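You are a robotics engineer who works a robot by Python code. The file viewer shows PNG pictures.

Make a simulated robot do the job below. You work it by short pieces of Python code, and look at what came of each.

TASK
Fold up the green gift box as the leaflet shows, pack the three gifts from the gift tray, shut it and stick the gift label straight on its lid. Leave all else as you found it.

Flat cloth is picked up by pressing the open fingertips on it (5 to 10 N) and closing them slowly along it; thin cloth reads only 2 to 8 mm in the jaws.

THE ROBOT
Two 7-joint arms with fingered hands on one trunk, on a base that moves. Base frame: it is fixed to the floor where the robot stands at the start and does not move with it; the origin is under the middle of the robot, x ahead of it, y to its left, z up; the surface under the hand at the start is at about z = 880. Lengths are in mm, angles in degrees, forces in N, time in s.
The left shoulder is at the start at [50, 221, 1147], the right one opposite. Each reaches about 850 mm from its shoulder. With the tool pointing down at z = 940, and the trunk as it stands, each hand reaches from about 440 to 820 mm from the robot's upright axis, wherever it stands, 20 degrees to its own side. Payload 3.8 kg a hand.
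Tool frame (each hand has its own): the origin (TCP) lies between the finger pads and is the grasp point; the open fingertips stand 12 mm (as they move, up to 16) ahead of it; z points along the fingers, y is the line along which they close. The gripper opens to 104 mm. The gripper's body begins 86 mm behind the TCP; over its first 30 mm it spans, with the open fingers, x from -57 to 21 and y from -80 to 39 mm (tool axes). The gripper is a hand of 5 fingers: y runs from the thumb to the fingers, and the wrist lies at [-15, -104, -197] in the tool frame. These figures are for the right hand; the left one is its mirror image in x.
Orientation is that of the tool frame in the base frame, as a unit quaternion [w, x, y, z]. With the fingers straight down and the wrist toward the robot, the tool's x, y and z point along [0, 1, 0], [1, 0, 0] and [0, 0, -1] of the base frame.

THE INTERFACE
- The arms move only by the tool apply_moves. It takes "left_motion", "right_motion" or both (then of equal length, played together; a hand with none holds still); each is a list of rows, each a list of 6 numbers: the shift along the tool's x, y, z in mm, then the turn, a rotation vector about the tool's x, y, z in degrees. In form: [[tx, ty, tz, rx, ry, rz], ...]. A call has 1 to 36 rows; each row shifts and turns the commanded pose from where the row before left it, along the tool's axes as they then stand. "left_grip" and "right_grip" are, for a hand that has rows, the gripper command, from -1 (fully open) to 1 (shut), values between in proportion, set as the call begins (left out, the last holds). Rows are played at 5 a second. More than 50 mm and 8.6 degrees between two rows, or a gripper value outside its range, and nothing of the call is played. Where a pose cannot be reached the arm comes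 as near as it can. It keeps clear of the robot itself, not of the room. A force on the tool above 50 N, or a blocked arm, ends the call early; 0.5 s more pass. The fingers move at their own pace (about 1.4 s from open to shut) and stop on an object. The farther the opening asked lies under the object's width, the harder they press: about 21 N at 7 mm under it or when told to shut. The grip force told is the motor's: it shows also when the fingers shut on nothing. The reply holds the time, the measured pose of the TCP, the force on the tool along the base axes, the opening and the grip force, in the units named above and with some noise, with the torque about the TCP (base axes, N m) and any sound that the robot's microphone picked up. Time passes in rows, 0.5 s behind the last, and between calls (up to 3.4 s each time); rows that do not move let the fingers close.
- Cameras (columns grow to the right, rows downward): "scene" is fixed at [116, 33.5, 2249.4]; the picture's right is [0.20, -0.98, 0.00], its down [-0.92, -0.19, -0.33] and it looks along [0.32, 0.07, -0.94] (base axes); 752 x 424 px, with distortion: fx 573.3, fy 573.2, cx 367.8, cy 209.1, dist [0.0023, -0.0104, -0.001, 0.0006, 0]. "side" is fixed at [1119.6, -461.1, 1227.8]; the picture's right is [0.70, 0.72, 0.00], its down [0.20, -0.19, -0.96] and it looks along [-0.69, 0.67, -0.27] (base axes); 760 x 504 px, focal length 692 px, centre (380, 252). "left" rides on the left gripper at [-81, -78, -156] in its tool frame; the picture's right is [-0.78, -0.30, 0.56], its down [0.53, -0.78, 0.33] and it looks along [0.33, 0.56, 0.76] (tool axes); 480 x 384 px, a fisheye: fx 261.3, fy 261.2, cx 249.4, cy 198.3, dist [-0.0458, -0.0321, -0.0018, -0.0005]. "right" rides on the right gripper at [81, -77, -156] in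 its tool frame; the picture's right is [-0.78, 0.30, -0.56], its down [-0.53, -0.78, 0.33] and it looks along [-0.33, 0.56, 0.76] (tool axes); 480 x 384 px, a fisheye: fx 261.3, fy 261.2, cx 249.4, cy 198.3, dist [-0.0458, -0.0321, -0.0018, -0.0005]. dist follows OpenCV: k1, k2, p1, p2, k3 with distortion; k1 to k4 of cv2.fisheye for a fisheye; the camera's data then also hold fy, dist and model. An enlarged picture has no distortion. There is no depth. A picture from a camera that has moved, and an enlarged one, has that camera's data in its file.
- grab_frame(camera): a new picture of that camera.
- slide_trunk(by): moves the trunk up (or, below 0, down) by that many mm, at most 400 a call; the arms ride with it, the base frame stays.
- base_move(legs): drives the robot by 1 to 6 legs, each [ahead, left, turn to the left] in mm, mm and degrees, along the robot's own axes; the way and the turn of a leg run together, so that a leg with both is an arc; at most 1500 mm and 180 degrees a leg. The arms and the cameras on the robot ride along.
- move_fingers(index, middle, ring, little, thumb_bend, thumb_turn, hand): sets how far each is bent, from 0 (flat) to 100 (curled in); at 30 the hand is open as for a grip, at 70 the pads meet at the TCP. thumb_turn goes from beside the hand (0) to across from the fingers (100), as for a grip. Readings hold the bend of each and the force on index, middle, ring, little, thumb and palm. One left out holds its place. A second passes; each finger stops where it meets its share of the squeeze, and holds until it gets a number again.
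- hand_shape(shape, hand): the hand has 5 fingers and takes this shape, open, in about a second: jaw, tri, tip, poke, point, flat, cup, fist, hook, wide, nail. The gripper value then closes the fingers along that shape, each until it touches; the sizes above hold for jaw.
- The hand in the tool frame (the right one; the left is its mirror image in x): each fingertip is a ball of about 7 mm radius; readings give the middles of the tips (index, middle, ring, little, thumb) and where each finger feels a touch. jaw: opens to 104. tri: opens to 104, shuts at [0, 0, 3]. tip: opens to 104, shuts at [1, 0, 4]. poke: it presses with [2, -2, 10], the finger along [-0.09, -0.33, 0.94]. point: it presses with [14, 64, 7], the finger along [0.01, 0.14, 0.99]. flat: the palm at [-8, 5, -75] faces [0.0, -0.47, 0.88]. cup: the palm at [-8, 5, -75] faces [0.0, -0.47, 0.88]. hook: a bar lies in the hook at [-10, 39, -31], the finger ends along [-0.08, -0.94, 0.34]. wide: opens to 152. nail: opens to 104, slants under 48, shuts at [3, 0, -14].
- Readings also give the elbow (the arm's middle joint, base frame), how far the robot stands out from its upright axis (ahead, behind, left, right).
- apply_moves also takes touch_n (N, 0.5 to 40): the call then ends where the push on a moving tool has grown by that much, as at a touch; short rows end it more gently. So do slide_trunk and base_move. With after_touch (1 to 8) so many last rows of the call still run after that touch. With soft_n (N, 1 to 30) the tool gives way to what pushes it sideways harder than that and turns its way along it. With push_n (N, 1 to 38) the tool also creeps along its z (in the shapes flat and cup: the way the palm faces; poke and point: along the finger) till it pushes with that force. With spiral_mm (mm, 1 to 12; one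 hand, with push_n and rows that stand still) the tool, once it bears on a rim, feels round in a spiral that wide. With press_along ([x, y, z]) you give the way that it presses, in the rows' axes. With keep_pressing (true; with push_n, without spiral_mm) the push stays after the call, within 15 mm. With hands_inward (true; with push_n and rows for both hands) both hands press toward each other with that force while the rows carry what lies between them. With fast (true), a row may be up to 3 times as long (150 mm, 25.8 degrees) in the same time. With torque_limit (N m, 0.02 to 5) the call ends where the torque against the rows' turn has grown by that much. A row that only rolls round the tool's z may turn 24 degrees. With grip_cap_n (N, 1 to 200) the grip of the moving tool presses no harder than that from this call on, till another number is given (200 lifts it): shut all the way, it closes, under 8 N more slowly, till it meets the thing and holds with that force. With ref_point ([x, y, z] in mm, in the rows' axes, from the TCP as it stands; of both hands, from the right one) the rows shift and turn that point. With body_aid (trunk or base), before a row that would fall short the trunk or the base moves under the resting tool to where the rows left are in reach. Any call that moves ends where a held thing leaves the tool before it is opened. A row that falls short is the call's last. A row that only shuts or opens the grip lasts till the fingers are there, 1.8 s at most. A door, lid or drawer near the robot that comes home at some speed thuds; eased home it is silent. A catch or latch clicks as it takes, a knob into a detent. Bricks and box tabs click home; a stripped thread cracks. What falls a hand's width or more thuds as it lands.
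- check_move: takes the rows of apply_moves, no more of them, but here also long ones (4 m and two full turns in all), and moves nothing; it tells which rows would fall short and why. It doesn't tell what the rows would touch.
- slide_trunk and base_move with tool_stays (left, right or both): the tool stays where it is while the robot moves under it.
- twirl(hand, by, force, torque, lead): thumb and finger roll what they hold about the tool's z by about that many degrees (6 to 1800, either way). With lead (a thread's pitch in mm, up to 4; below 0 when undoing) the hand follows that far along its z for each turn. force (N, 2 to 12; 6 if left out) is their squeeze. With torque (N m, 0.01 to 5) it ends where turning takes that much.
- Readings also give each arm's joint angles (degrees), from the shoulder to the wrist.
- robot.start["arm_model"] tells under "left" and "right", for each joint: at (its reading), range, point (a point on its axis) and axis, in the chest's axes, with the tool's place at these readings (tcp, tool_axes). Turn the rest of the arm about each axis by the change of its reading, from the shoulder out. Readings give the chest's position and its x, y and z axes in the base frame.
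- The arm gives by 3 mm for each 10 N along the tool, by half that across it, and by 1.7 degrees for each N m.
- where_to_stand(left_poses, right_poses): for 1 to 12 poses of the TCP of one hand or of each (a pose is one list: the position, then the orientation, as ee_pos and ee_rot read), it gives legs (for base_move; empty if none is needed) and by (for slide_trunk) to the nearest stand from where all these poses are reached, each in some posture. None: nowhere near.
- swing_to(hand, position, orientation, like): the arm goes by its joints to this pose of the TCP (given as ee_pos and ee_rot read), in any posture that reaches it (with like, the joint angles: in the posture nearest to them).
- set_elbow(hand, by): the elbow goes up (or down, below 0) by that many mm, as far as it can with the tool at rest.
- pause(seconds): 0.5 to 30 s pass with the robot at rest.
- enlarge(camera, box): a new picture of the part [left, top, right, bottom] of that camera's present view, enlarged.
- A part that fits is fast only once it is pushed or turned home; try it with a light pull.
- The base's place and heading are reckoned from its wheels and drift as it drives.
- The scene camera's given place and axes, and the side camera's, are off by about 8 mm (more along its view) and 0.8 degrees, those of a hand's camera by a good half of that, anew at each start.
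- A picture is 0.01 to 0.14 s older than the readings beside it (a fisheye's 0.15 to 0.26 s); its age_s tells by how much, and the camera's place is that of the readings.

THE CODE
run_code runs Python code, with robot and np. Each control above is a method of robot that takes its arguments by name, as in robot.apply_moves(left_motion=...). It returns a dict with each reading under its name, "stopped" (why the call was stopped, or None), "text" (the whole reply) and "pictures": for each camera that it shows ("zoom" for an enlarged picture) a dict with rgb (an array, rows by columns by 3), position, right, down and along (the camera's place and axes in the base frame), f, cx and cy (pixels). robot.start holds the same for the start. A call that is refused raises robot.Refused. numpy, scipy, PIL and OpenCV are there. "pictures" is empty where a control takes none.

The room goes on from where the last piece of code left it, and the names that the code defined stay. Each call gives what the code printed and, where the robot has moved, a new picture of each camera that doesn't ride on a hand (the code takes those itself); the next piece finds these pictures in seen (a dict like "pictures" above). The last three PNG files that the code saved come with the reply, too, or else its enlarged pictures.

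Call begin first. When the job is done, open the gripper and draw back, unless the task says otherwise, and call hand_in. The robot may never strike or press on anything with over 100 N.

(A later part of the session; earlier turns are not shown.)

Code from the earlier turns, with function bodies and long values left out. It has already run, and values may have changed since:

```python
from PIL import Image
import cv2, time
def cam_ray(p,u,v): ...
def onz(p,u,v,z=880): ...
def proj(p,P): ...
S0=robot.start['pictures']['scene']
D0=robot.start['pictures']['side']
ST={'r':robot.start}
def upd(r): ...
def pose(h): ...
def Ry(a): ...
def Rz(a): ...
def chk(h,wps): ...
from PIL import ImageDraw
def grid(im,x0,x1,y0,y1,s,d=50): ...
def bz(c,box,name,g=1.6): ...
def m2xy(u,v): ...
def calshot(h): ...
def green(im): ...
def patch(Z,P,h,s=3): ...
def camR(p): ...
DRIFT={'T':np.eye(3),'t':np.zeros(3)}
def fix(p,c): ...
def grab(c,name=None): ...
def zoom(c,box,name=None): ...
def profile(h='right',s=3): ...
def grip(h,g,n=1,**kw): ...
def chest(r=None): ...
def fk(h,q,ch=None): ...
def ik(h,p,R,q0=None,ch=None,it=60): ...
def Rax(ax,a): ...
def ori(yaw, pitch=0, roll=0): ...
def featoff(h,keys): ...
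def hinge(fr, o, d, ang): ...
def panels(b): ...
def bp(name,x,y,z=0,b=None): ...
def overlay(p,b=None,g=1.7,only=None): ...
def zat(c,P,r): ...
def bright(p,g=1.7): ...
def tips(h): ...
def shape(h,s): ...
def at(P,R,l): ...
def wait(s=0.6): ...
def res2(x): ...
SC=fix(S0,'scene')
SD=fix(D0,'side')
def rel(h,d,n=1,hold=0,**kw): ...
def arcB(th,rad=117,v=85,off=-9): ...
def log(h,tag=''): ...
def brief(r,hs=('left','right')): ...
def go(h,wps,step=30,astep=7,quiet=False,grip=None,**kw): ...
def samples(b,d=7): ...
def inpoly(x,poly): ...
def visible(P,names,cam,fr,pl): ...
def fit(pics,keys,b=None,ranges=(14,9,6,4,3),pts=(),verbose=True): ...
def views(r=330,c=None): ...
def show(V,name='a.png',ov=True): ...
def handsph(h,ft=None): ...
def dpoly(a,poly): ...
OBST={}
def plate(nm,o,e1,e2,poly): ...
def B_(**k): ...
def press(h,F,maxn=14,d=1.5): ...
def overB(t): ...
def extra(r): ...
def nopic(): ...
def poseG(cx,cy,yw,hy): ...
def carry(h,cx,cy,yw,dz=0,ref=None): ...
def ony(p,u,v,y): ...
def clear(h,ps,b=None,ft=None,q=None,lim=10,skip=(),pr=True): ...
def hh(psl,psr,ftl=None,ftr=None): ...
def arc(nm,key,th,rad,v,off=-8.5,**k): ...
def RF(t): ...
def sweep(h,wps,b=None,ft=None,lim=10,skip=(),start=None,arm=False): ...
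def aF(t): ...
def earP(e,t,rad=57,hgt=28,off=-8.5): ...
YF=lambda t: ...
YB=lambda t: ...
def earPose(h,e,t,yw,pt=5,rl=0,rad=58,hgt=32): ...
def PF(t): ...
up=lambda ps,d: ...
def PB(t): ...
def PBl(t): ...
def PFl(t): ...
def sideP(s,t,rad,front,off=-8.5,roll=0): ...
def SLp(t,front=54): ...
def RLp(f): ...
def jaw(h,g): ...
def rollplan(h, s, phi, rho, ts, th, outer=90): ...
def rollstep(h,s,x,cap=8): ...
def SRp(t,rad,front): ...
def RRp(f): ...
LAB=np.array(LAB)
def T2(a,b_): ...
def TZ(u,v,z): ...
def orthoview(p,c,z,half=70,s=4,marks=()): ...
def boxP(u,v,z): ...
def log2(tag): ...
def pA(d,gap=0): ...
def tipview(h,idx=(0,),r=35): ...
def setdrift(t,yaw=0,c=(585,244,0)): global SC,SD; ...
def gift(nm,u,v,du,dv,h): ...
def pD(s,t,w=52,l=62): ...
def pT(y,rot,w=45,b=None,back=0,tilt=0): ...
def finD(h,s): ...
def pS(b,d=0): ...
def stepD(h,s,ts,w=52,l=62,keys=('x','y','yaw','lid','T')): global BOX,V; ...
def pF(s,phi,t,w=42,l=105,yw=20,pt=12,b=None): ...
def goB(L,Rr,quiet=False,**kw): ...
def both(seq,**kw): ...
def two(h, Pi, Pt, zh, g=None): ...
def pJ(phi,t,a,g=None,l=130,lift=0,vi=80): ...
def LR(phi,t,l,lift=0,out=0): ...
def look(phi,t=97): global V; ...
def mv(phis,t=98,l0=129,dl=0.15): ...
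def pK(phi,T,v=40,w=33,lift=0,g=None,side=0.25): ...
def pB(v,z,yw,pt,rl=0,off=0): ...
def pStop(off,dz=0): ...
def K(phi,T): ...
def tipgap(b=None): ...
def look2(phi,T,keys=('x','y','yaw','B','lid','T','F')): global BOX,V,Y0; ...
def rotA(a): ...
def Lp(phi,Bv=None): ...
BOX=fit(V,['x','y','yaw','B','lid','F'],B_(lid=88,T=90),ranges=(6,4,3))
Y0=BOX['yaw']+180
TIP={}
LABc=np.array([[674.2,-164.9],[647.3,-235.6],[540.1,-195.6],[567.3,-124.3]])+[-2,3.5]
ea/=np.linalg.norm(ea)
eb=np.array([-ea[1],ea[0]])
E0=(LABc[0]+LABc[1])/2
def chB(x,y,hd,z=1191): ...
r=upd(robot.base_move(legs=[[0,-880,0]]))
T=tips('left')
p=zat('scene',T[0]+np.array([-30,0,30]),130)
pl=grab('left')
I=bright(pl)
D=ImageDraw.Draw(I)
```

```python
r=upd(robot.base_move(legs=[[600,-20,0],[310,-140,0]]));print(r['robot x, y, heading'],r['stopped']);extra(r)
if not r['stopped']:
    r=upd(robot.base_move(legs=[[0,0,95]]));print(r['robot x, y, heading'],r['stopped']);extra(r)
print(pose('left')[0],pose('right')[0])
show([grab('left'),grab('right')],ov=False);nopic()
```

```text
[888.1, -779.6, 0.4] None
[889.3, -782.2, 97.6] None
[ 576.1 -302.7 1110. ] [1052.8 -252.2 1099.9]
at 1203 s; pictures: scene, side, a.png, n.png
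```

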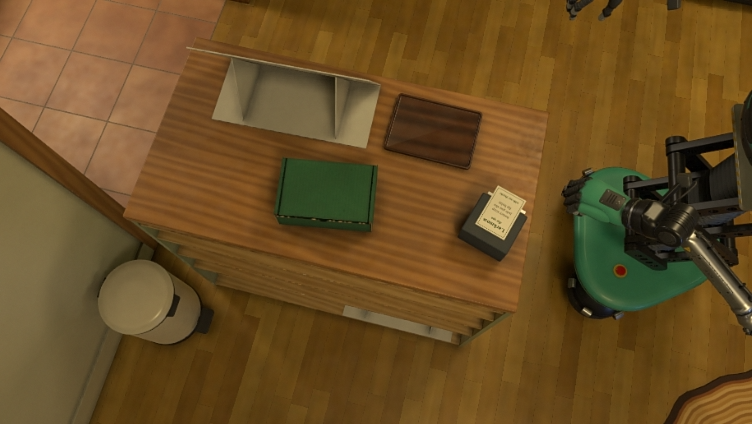

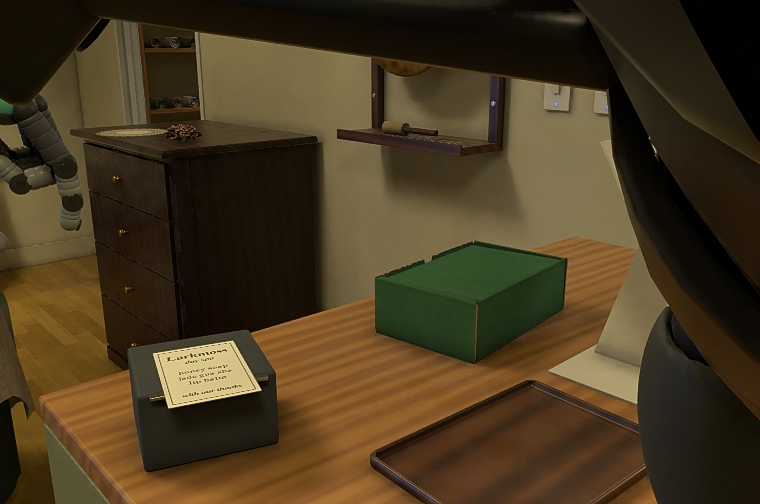

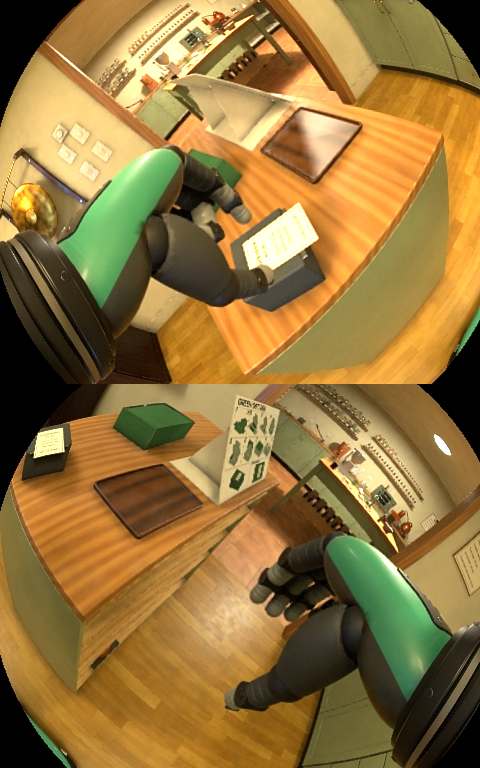

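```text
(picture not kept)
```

```python
w=(np.array([1330,-60,1150.]),ori(100,20))
r=chk('right',[w])
if 'every row' not in r['text']:
    w=(np.array([1250,-120,1150.]),ori(100,20));r=chk('right',[w])
if 'every row' in r['text']: go('right',[w])
pr=grab('right');z=zat('right',[860,380,1015],210)
Image.fromarray(z['rgb']).resize((960,960*z['rgb'].shape[0]//z['rgb'].shape[1]),Image.LANCZOS).save('a.png');nopic()
```

```text
every row is in reach
right fingertips at the last pose, as now bent (base frame): [[1319.0, -33.0, 1154.0], [1338.0, -33.0, 1154.0], [1352.0, -28.0, 1158.0], [1367.0, -27.0, 1170.0], [1343.0, -106.0, 1128.0]]
right pos [1332.5  -58.2 1149.6] F [-0.7, 0.0, -0.2] open 66.3 ff [0.1, 0.0, 0.0, 0.0, 0.1, 0.0] J [ 81  59 -38  55  75 -62 -17]
at 1206 s; pictures: scene, side, a.png, n.png
```

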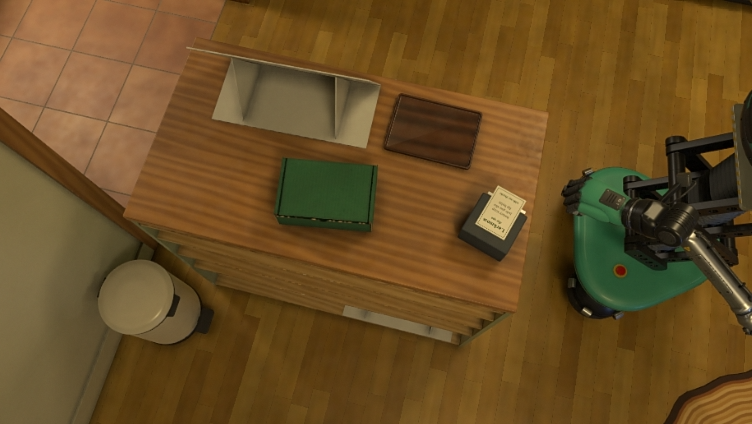

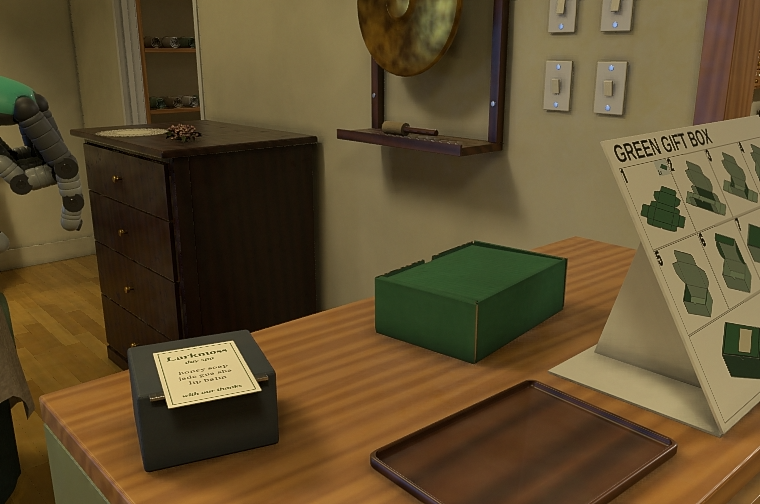

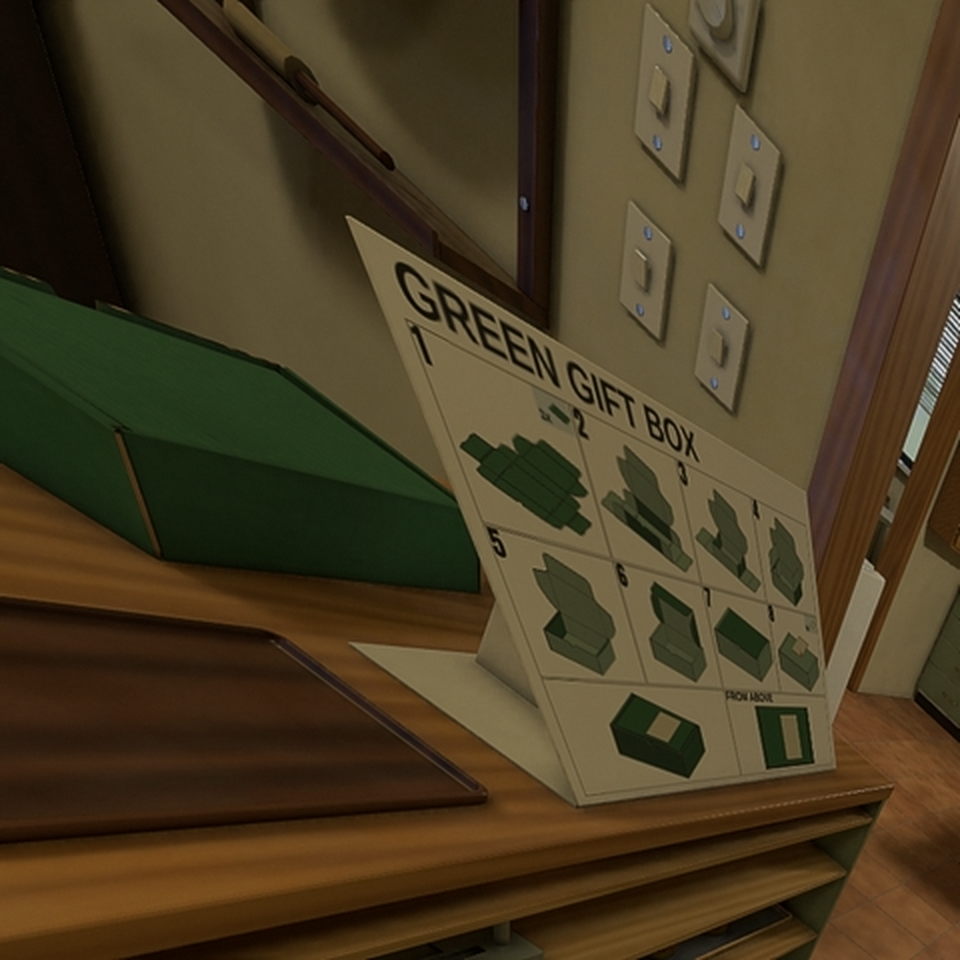

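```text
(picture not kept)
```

```python
def pt_of(z,u,v,d=700):
    o,dd=cam_ray(z,u,v);return o+dd/np.linalg.norm(dd)*d
s_=z['rgb'].shape[1]/960
P1=pt_of(z,785*s_,735*s_);P2=pt_of(z,798*s_,650*s_)
za=zat('right',P1,32);zb=zat('right',P2,32)
print(za['rgb'].shape)
Image.fromarray(np.array(bright(za))).resize((900,900*za['rgb'].shape[0]//za['rgb'].shape[1]),Image.LANCZOS).save('a.png')
Image.fromarray(np.array(bright(zb))).resize((900,900*zb['rgb'].shape[0]//zb['rgb'].shape[1]),Image.LANCZOS).save('b.png');nopic()
```

```text
(480, 480, 3)
at 1206 s; pictures: a.png, b.png, n.png
```

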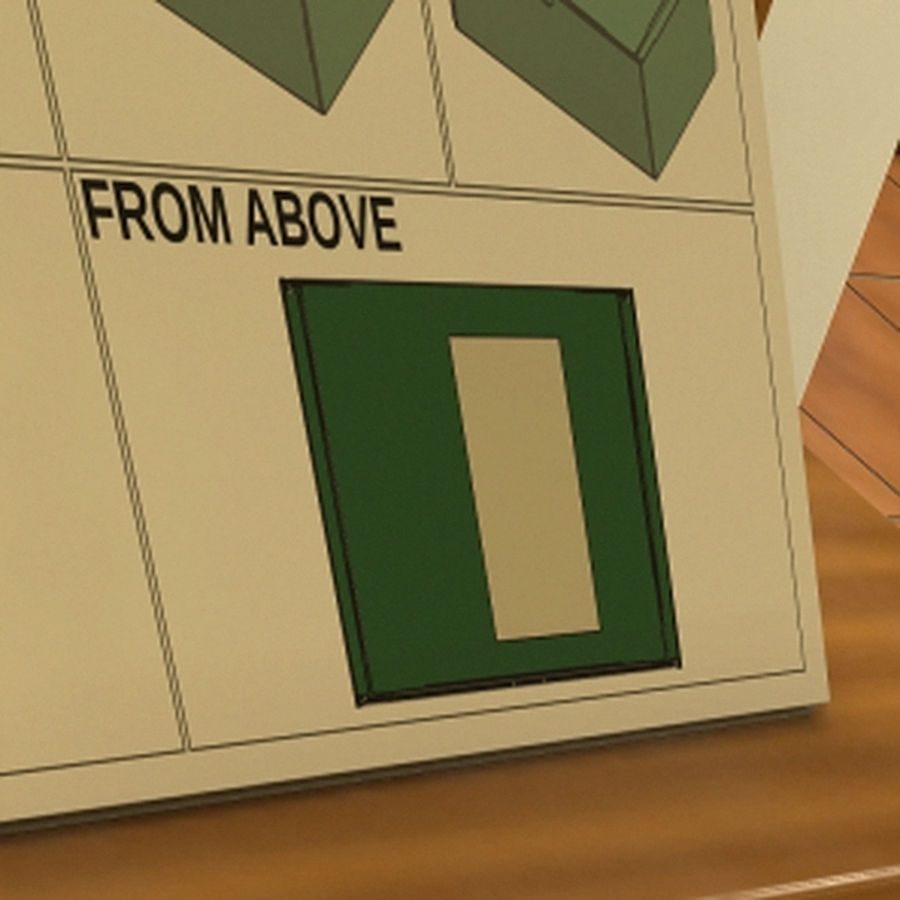

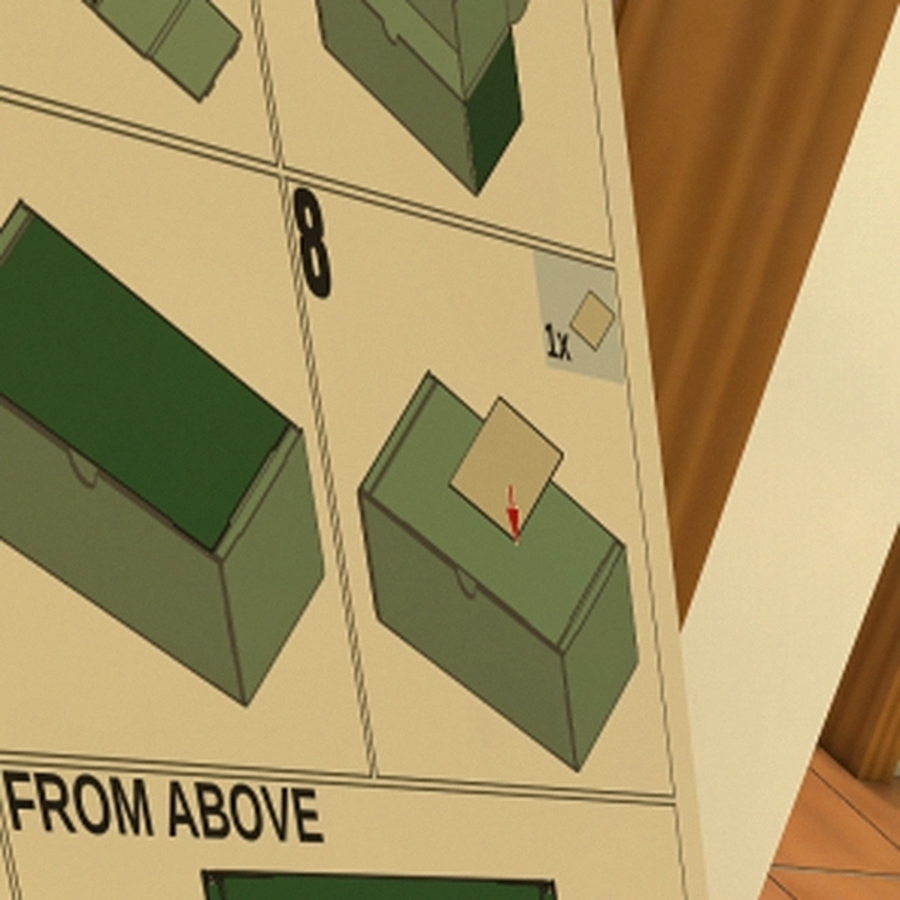

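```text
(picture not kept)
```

```python
Hm=cv2.getPerspectiveTransform(np.float32([(280.5,278.5),(633,289),(681,667),(357.5,706.5)]),np.float32([(-76.5,-116.5),(-76.5,116.5),(76.3,116.5),(76.3,-116.5)]))
LL=cv2.perspectiveTransform(np.float32([[(449,336),(559,338),(600,630),(497,640)]]),Hm)[0];print(LL,LL.mean(0))
go('right',[(np.array([1080,-230,1020.]),ori(110,25))])
pl=grab('left');pr=grab('right')
z=zat('left',np.r_[LABc.mean(0),956],110)
I=bright(z);D=ImageDraw.Draw(I)
for c in LABc: u,v=proj(z,np.r_[c,956]);D.ellipse([u-2,v-2,u+2,v+2],outline=(255,0,0))
I.resize((960,960*I.height//I.width),Image.LANCZOS).save('a.png');nopic()
```

```text
[[-57.7 -18. ]
 [-57.4  57.3]
 [ 57.2  57.5]
 [ 57.  -17.6]] [-0.2 19.8]
right pos [1077.5 -232.2 1018.6] F [-0.1, -0.4, -0.8] open 66.3 ff [0.0, 0.0, 0.0, 0.0, 0.1, 0.0] J [ 42  86 -41 129  40 -38  53]
at 1209 s; pictures: scene, side, a.png, n.png
```

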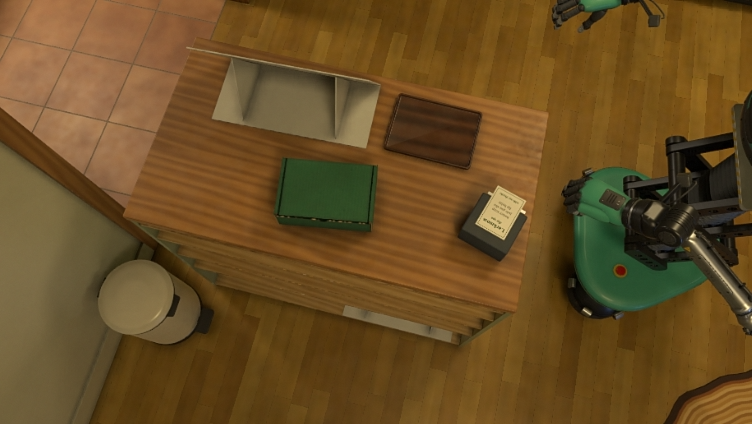

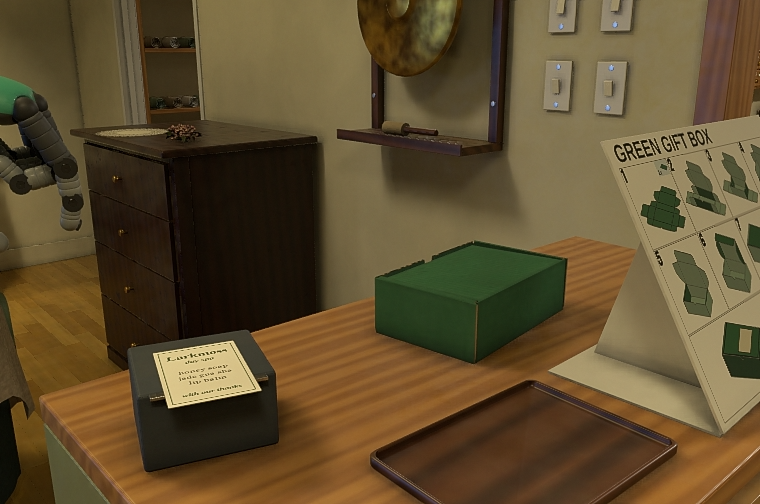

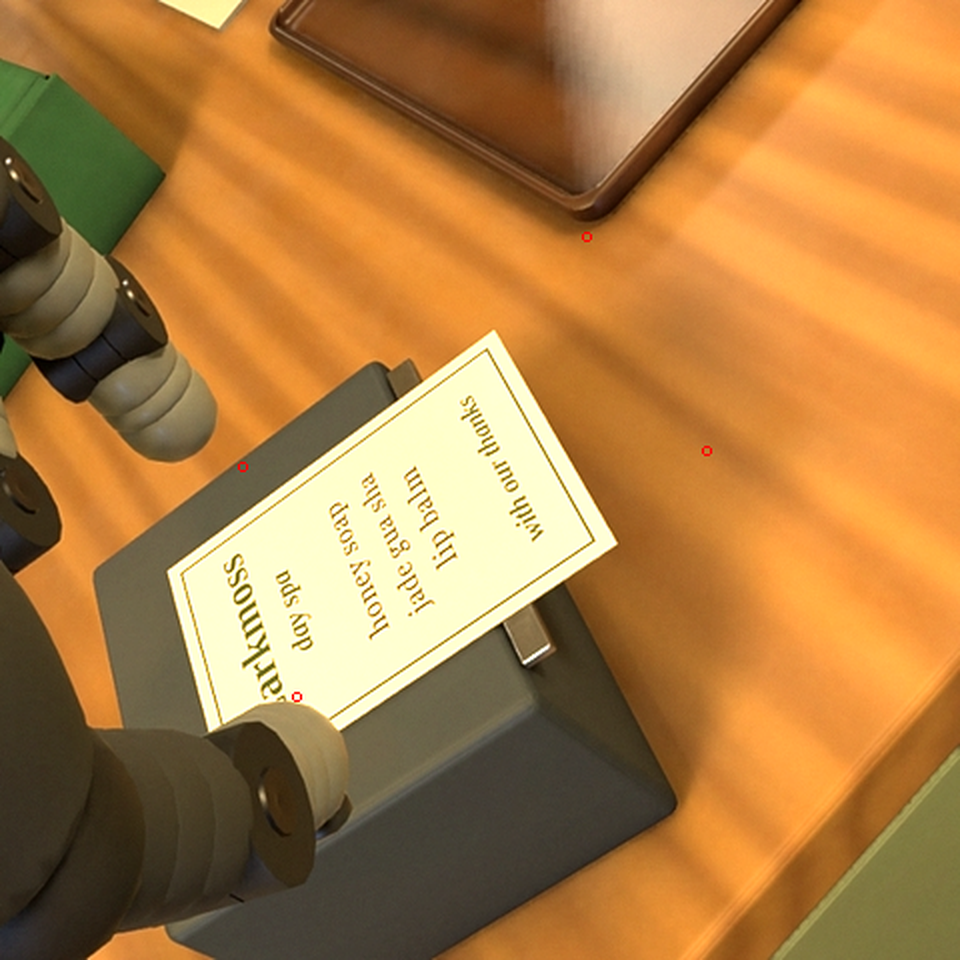

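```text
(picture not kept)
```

```python
s_=z['rgb'].shape[1]/960
obs=np.array([onz(z,u*s_-0.25,v*s_-0.25,956)[:2] for u,v in[(494,330),(617,543),(167,570)]]);ref=LABc[[0,1,3]]
print(np.round(obs,1),np.round(obs-ref,1),np.linalg.norm(obs[0]-obs[1]),np.linalg.norm(obs[0]-obs[2]))
def rigid2(A,Bq):
    a,b=A.mean(0),Bq.mean(0);Hh=(A-a).T@(Bq-b);th=np.arctan2(Hh[0,1]-Hh[1,0],Hh[0,0]+Hh[1,1]);R=Rz(np.degrees(th))[:2,:2];return np.degrees(th),b-R@a
th,t=rigid2(ref,obs);print(th,t)
def moveworld(th,t):
    global SC,SD,BOX,LABc,ea,eb,E0,Y0
    T=Rz(th);t3=np.r_[t,0]
    DRIFT['t']=T@DRIFT['t']+t3;DRIFT['T']=T@DRIFT['T'];SC=fix(S0,'scene');SD=fix(D0,'side')
    for k,((R,o),poly) in list(OBST.items()): OBST[k]=((T@R,T@o+t3),poly)
    c=T@np.array([BOX['x'],BOX['y'],0])+t3;BOX=B_(x=c[0],y=c[1],yaw=BOX['yaw']+th);Y0=BOX['yaw']+180
    LABc=LABc@T[:2,:2].T+t;ea=(LABc[0]+LABc[1]-LABc[2]-LABc[3]);ea/=np.linalg.norm(ea);eb=np.array([-ea[1],ea[0]]);E0=(LABc[0]+LABc[1])/2
for k in OBST:
    (R,o),poly=OBST[k];OBST[k]=((R,o+np.array([-2,3.5,0])),poly)
moveworld(th,t)
zb=zat('right',[BOX['x'],BOX['y'],920],200)
print(BOX['x'],BOX['y'],BOX['yaw']);b=fit([zb],['x','y'],ranges=(14,9,6,4))
zs=zat('side',tips('left')[0],60);I=bright(zs);D=ImageDraw.Draw(I)
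for i in(0,4):
    u,v=proj(zs,tips('left')[i]);rr=7*zs['f']/np.linalg.norm(tips('left')[i]-zs['position']);D.ellipse([u-rr,v-rr,u+rr,v+rr],outline=(0,255,255))
I.save('b.png');show([zb]);nopic()
```

```text
[[ 638.7 -158.2]
 [ 617.2 -230.8]
 [ 529.8 -125.5]] [[-33.5   3.2]
 [-28.1   1.3]
 [-35.5  -4.7]] 75.70808892378513 113.74341648917203
4.071475370219453 [-43. -45.]
520.3519071792083 237.26060608003633 -169.62588079064437
{'x': 517.0, 'y': 227.5} n 280 med 0.83
at 1209 s; pictures: b.png, a.png, n.png
```

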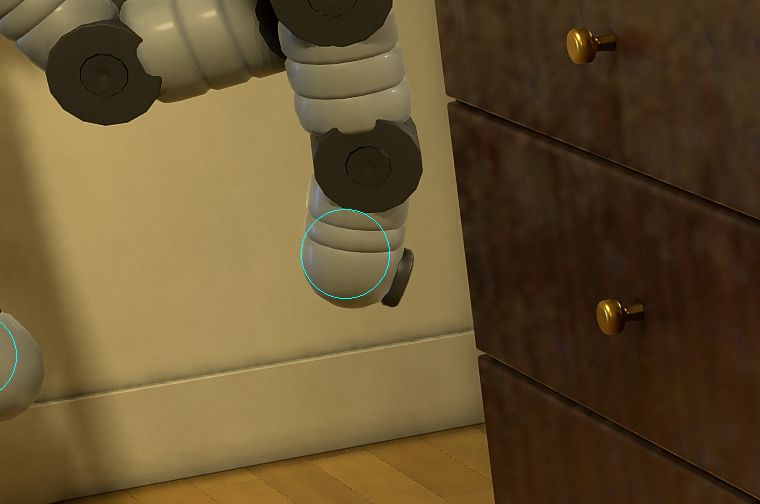

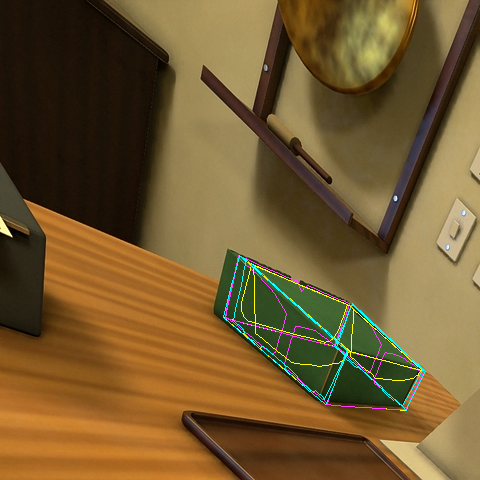

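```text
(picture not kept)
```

```python
(Rt,ot),pt_=OBST['table'];A_=ot+Rt@np.r_[pt_[1],0];B2=ot+Rt@np.r_[pt_[2],0];print(A_,B2)
plate('tableEnd',A_,B2-A_,[0,0,-1],[(0,0),(np.linalg.norm(B2-A_),0),(np.linalg.norm(B2-A_),800),(0,800)])
HD=np.degrees(np.arctan2(ea[1],ea[0]))+180-43;print(HD)
def pLab(back=0,dz=0,a=-11,b=-21,pt=88):
    R=ori(HD,pt);return at(np.r_[E0+a*ea+b*eb,956+dz]-back*Rz(HD)@np.array([1.,0,0]),R,[0,-0.3,3.5])
wl=[(np.array([640,-320,1080.]),ori(95,50)),pLab(90,60),pLab(50,0)]
sweep('left',wl+[pLab(0)],ft=TIP[0.4],arm=True,lim=30);chk('left',wl+[pLab(0)])
clear('left',pLab(0),ft=TIP[0.9],lim=20);nopic()
```

```text
[ 368.5 -275.9  878.5] [ 917.6 -258.9  878.5]
120.44214693633486
  sweep left {'label': (9.0, 'middle2', 40), 'table': (27.0, 'thumb0', 39), 'dispS0': (13.0, 'thumbT', 40), 'tableEnd': (27.0, 'thumb0', 39), 'disp': (20.0, 'thumbT', 40), 'dispS1': (25.0, 'ring2', 40)}
left hand would fall short: row 1, 2 (row 1: joint 4 at its end (1 is at the shoulder); short by 14.0 mm and 8.0 degrees; another posture of the arm reaches the last pose; with body_aid the robot looks for a place from which the rows are in reach)
left fingertips at the last pose, as now bent (base frame): [[610.0, -209.0, 981.0], [629.0, -259.0, 954.0], [619.0, -274.0, 950.0], [613.0, -285.0, 950.0], [612.0, -212.0, 930.0]]
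  clear left disp:thumbT:13 disp:indexT:16 label:thumbT:-1 label:indexT:2 dispS0:thumbT:12 dispS0:indexT:17
at 1209 s; pictures: scene, side, n.png
```

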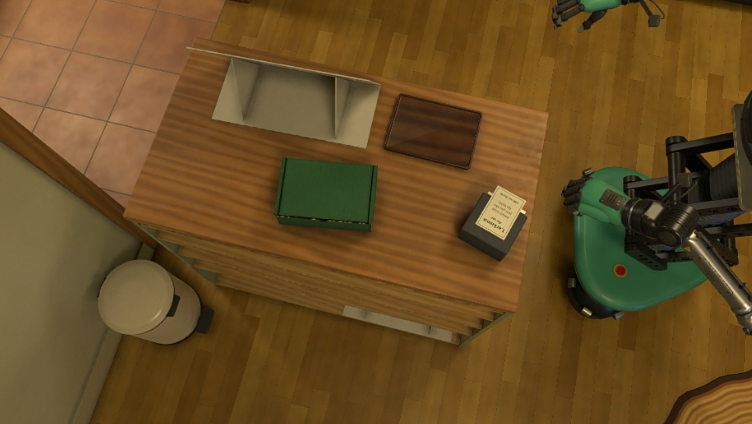

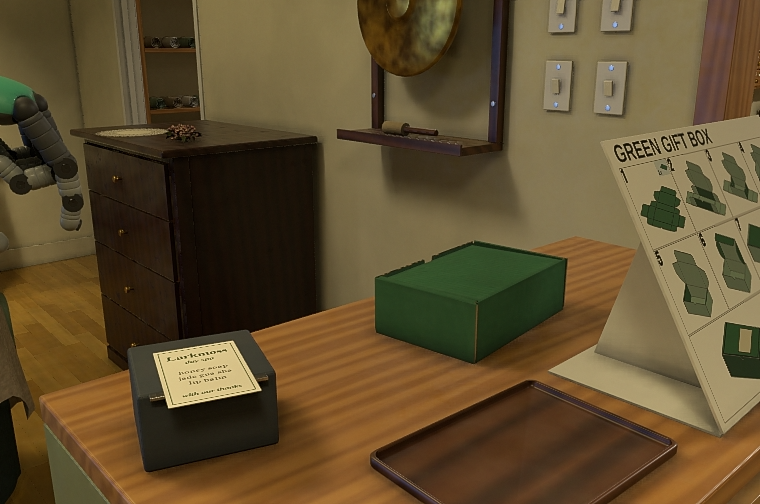

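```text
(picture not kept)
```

```python
wl=[(np.array([665,-255,1030.]),ori(90,40)),pLab(60,40,pt=75),pLab(45,0)]
s=sweep('left',wl,ft=TIP[0.4],arm=True,lim=35);r=chk('left',wl+[pLab(0)])
if 'every row' in r['text'] and min([v[0] for v in s.values()]+[99])>20:
    go('left',wl,grip=0.3)
    zl=zat('left',np.r_[E0-15*eb,956],60);zs=zat('side',np.r_[E0-35*eb,956],70);zc=zat('scene',np.r_[E0-35*eb,956],90)
    ims=[]
    for p in(zl,zs,zc):
        I=bright(p) if p is zl else Image.fromarray(p['rgb']);D=ImageDraw.Draw(I)
        for c in LABc: u,v=proj(p,np.r_[c,956]);D.ellipse([u-3,v-3,u+3,v+3],outline=(255,0,0))
        for i in(0,4):
            u,v=proj(p,tips('left')[i]);rr=7.3*p['f']/np.linalg.norm(tips('left')[i]-p['position']);D.ellipse([u-rr,v-rr,u+rr,v+rr],outline=(0,255,255))
        ims.append(np.array(I))
    Image.fromarray(np.vstack([np.pad(i,((0,0),(0,760-i.shape[1]),(0,0))) for i in ims])).save('a.png')
nopic()
```

```text
sweep left {'label': (24.0, 'thumbT', 33), 'table': (34.0, 'thumb1', 34), 'tableEnd': (34.0, 'thumb1', 34)}
every row is in reach
left fingertips at the last pose, as now bent (base frame): [[610.0, -209.0, 981.0], [629.0, -259.0, 954.0], [619.0, -274.0, 951.0], [613.0, -285.0, 950.0], [612.0, -212.0, 930.0]]
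left pos [ 637.6 -251.2  955.8] F [-1.0, 0.2, 0.4] open 34.5 ff [0.0, 0.1, 0.0, 0.1, 0.0, 0.0] J [ 37  34 -72  91 -85 -91 109]
at 1212 s; pictures: scene, side, a.png, n.png
```

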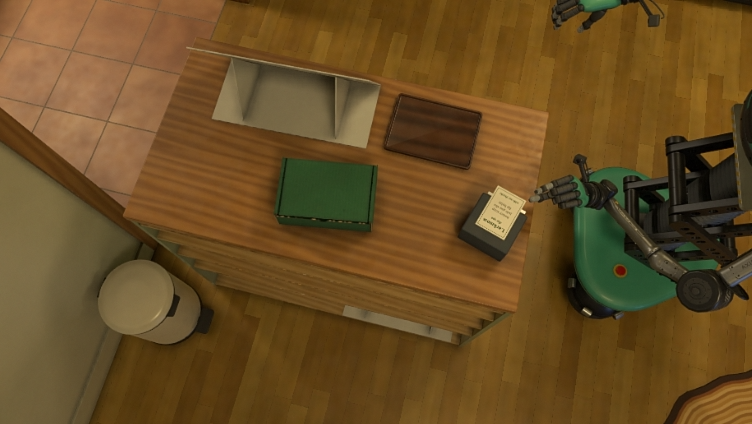

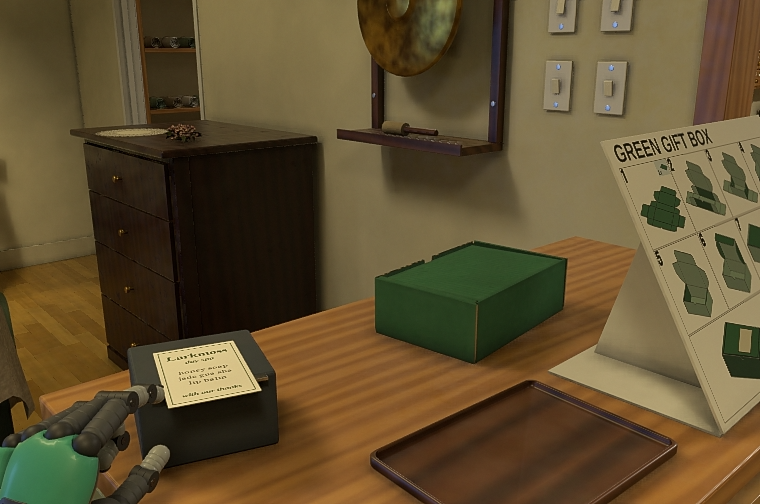

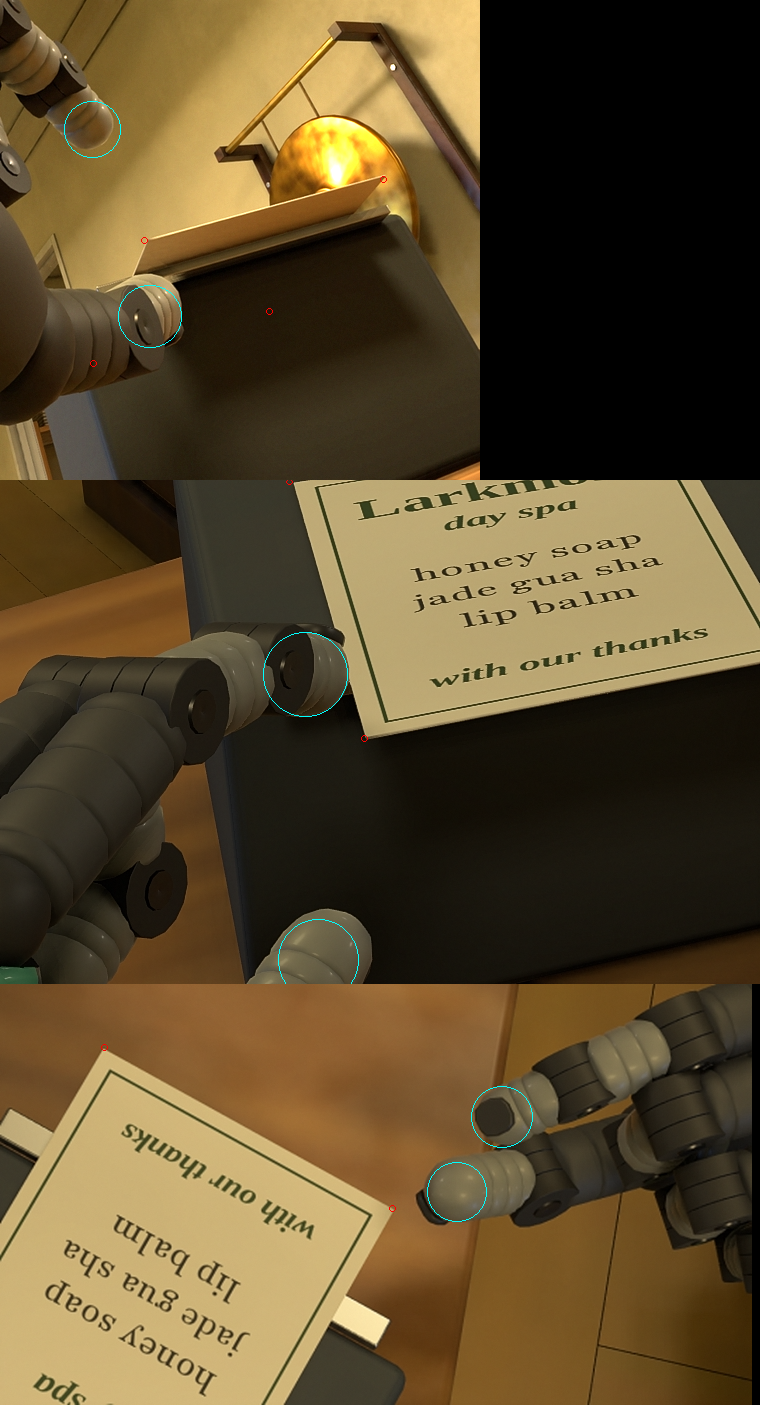

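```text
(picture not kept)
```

```python
r=go('left',[pLab(20),pLab(0)],step=8,touch_n=3)
def lookL(c=None,r1=45):
    c=pose('left')[0] if c is None else c
    zl=zat('left',c,r1);zs=zat('side',c,90)
    Image.fromarray(np.vstack([np.pad(i,((0,0),(0,760-i.shape[1]),(0,0))) for i in(zl['rgb'],zs['rgb'])])).save('a.png');nopic()
if not r['stopped']:
    r=grip('left',0.8,4);brief(r,('left',));print(np.round(tips('left')[[0,4]],1))
lookL()
```

```text
left pos [ 612.2 -214.3  955.7] F [0.2, 0.0, 0.4] open 34.5 ff [0.0, 0.1, 0.0, 0.0, 0.1, 0.0] J [ 41  33 -71  84 -82 -87 113]
left pos [ 612.1 -214.   956.2] F [-0.6, -0.2, 0.2] open 10.2 ff [0.0, 0.1, 0.1, 0.1, 0.0, 0.0] J [ 41  33 -71  84 -82 -87 113]
[[ 610.7 -209.8  968.8]
 [ 610.2 -211.7  942.5]]
at 1216 s; pictures: scene, side, a.png, n.png
```

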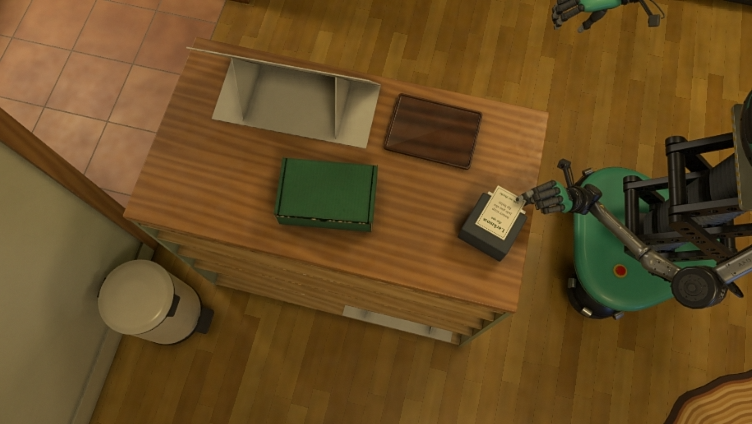

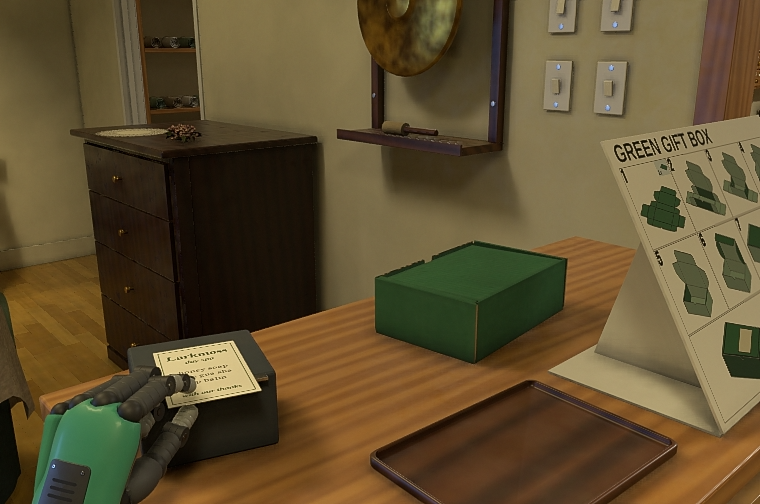

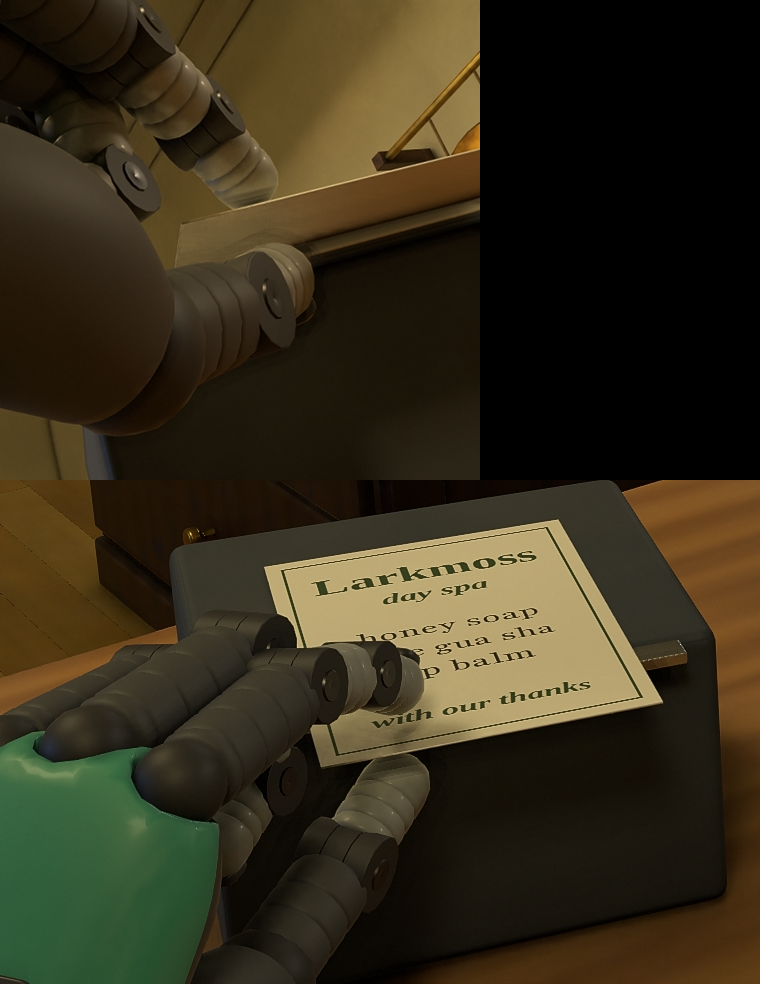

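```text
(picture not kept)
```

```python
r=grip('left',1,7,grip_cap_n=10);brief(r,('left',));print(np.round(tips('left')[[0,4]],1),r['left_fingertips'])
r=wait(1);print(r['left_ft_force'],r['left_finger forces'])
lookL()
```

```text
left pos [ 612.8 -214.6  956.2] F [-0.5, 0.0, 0.2] open 0.0 ff [9.5, 0.1, 0.0, 0.0, 9.2, 0.1] J [ 41  33 -71  84 -82 -87 113]
[[ 613.3 -209.1  961.8]
 [ 612.8 -212.4  952.2]] [[-3.2, 5.8, 4.3], [9.1, -3.2, -58.6], [25.6, -5.6, -64.0], [35.6, -6.7, -70.0], [-1.1, -3.9, 2.0]]
[-0.4, -0.1, 0.3] [9.5, 0.0, 0.1, 0.0, 9.0, 0.1]
at 1219 s; pictures: scene, side, a.png, n.png
```

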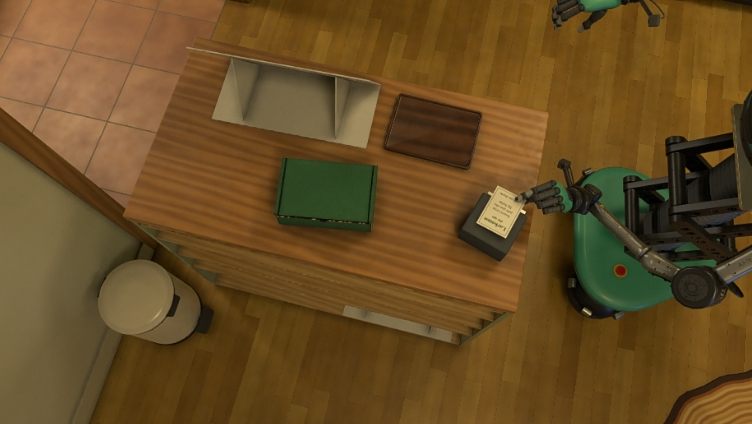

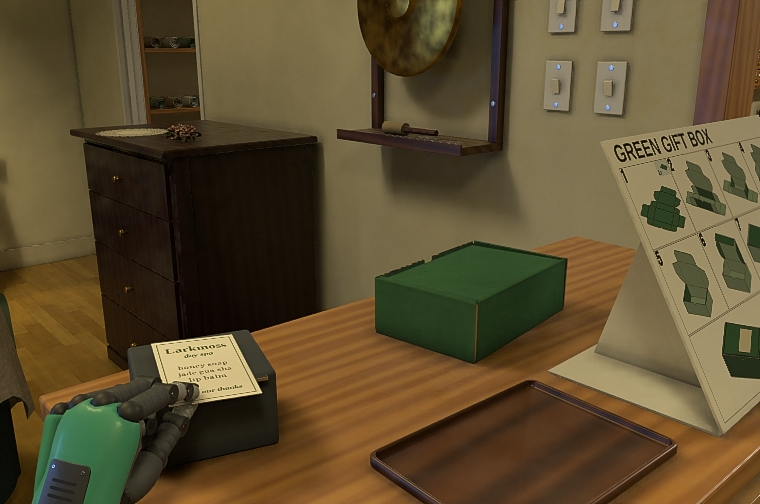

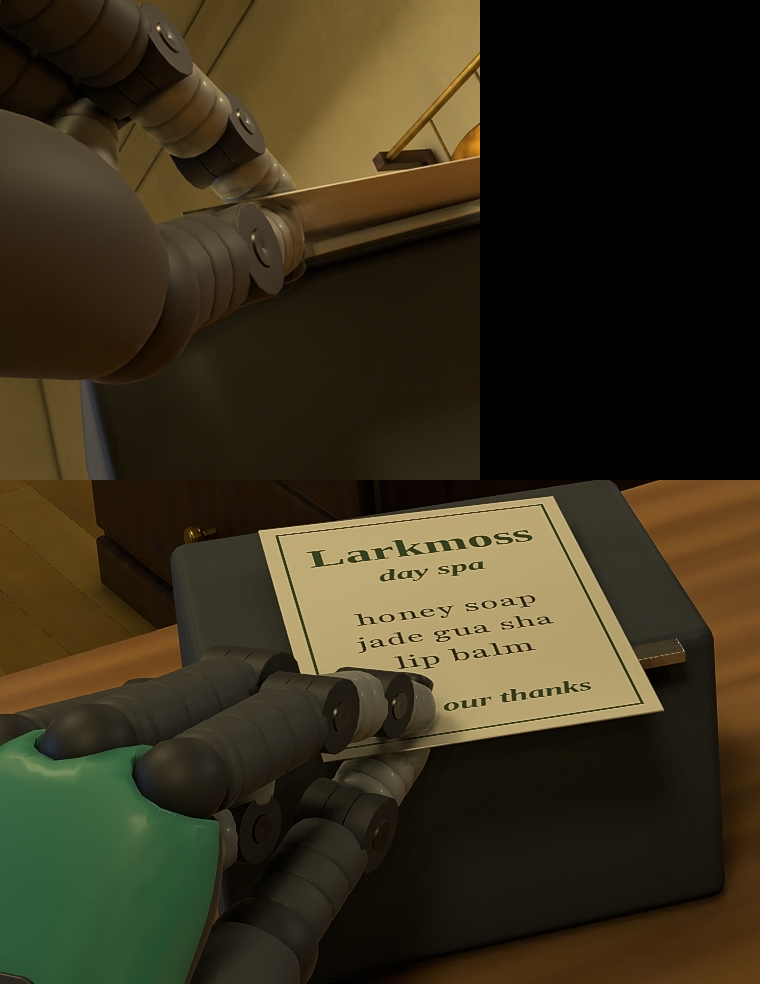

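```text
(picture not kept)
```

```python
for d in(2,4,8):
    r=rel('left',[ea[0]*d/2,ea[1]*d/2,d],2,2);print(r['left_ft_force'],r['left_finger forces'],r['stopped']);extra(r)
    if np.linalg.norm(r['left_ft_force'])>3: break
else:
    r=rel('left',[ea[0]*10,ea[1]*10,50],6,2);brief(r,('left',))
c=pose('left')[0]-ea*40+eb*20
zl=zat('left',c,100);zs=zat('side',c,110);zc=zat('scene',c,130)
Image.fromarray(np.vstack([np.pad(i,((0,0),(0,760-i.shape[1]),(0,0))) for i in(zl['rgb'],zs['rgb'],zc['rgb'])])).save('a.png');nopic()
```

```text
[-0.4, 0.2, 0.2] [9.2, 0.0, 0.1, 0.0, 9.0, 0.0] None
[-0.5, -0.6, -0.9] [9.0, 0.0, 0.0, 0.0, 9.0, 0.0] None
[0.2, 0.6, 0.0] [9.2, 0.0, 0.0, 0.0, 9.2, 0.0] None
left pos [ 628.5 -220.8 1020. ] F [-0.3, 0.1, -0.5] open 0.0 ff [9.2, 0.1, 0.0, 0.0, 9.2, 0.0] J [ 42  36 -68  97 -79 -85 103]
Traceback (most recent call last):
  File "code162", line 6, in <module>
    c=pose('left')[0]-ea*40+eb*20
      ~~~~~~~~~~~~~~~^~~~~~
ValueError: operands could not be broadcast together with shapes (3,) (2,)
at 1224 s; pictures: scene, side
```

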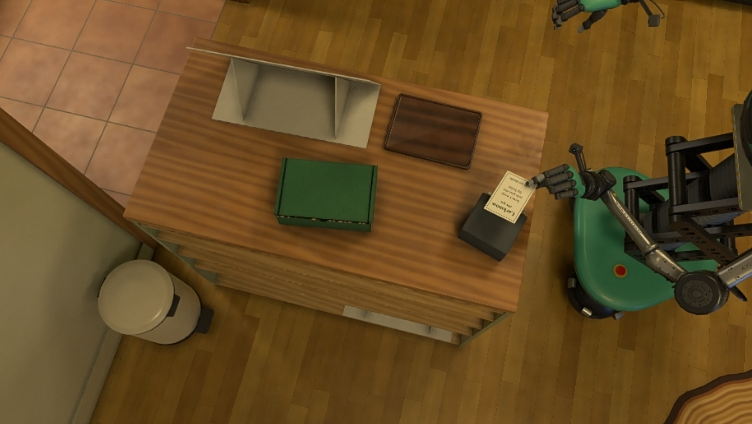

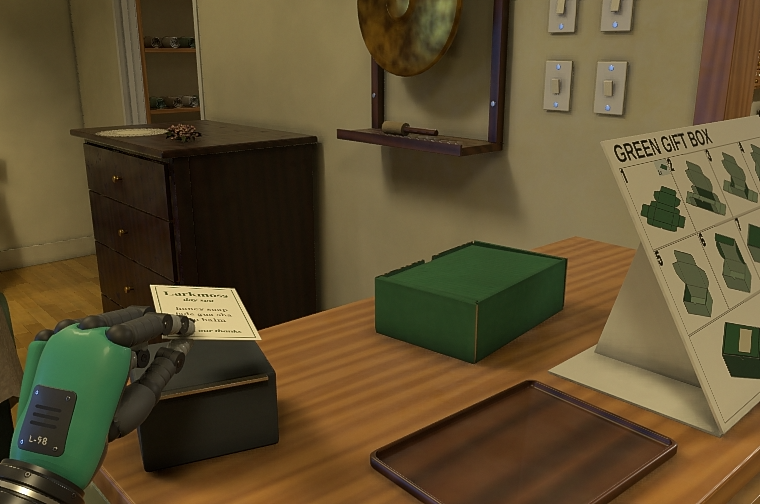

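```python
c=pose('left')[0]+np.r_[-ea*45+eb*20,0]
zl=zat('left',c,100);zs=zat('side',c,110);zc=zat('scene',c,130);zr=zat('right',c,90)
def stack(ps,name='a.png'):
    ims=[p['rgb'] if isinstance(p,dict) else np.array(p) for p in ps];W=max(i.shape[1] for i in ims)
    Image.fromarray(np.vstack([np.pad(i,((0,0),(0,W-i.shape[1]),(0,0))) for i in ims])).save(name)
stack([zs,zc]);stack([zl,zr],'b.png');nopic()
```

```text
at 1224 s; pictures: a.png, b.png, n.png
```

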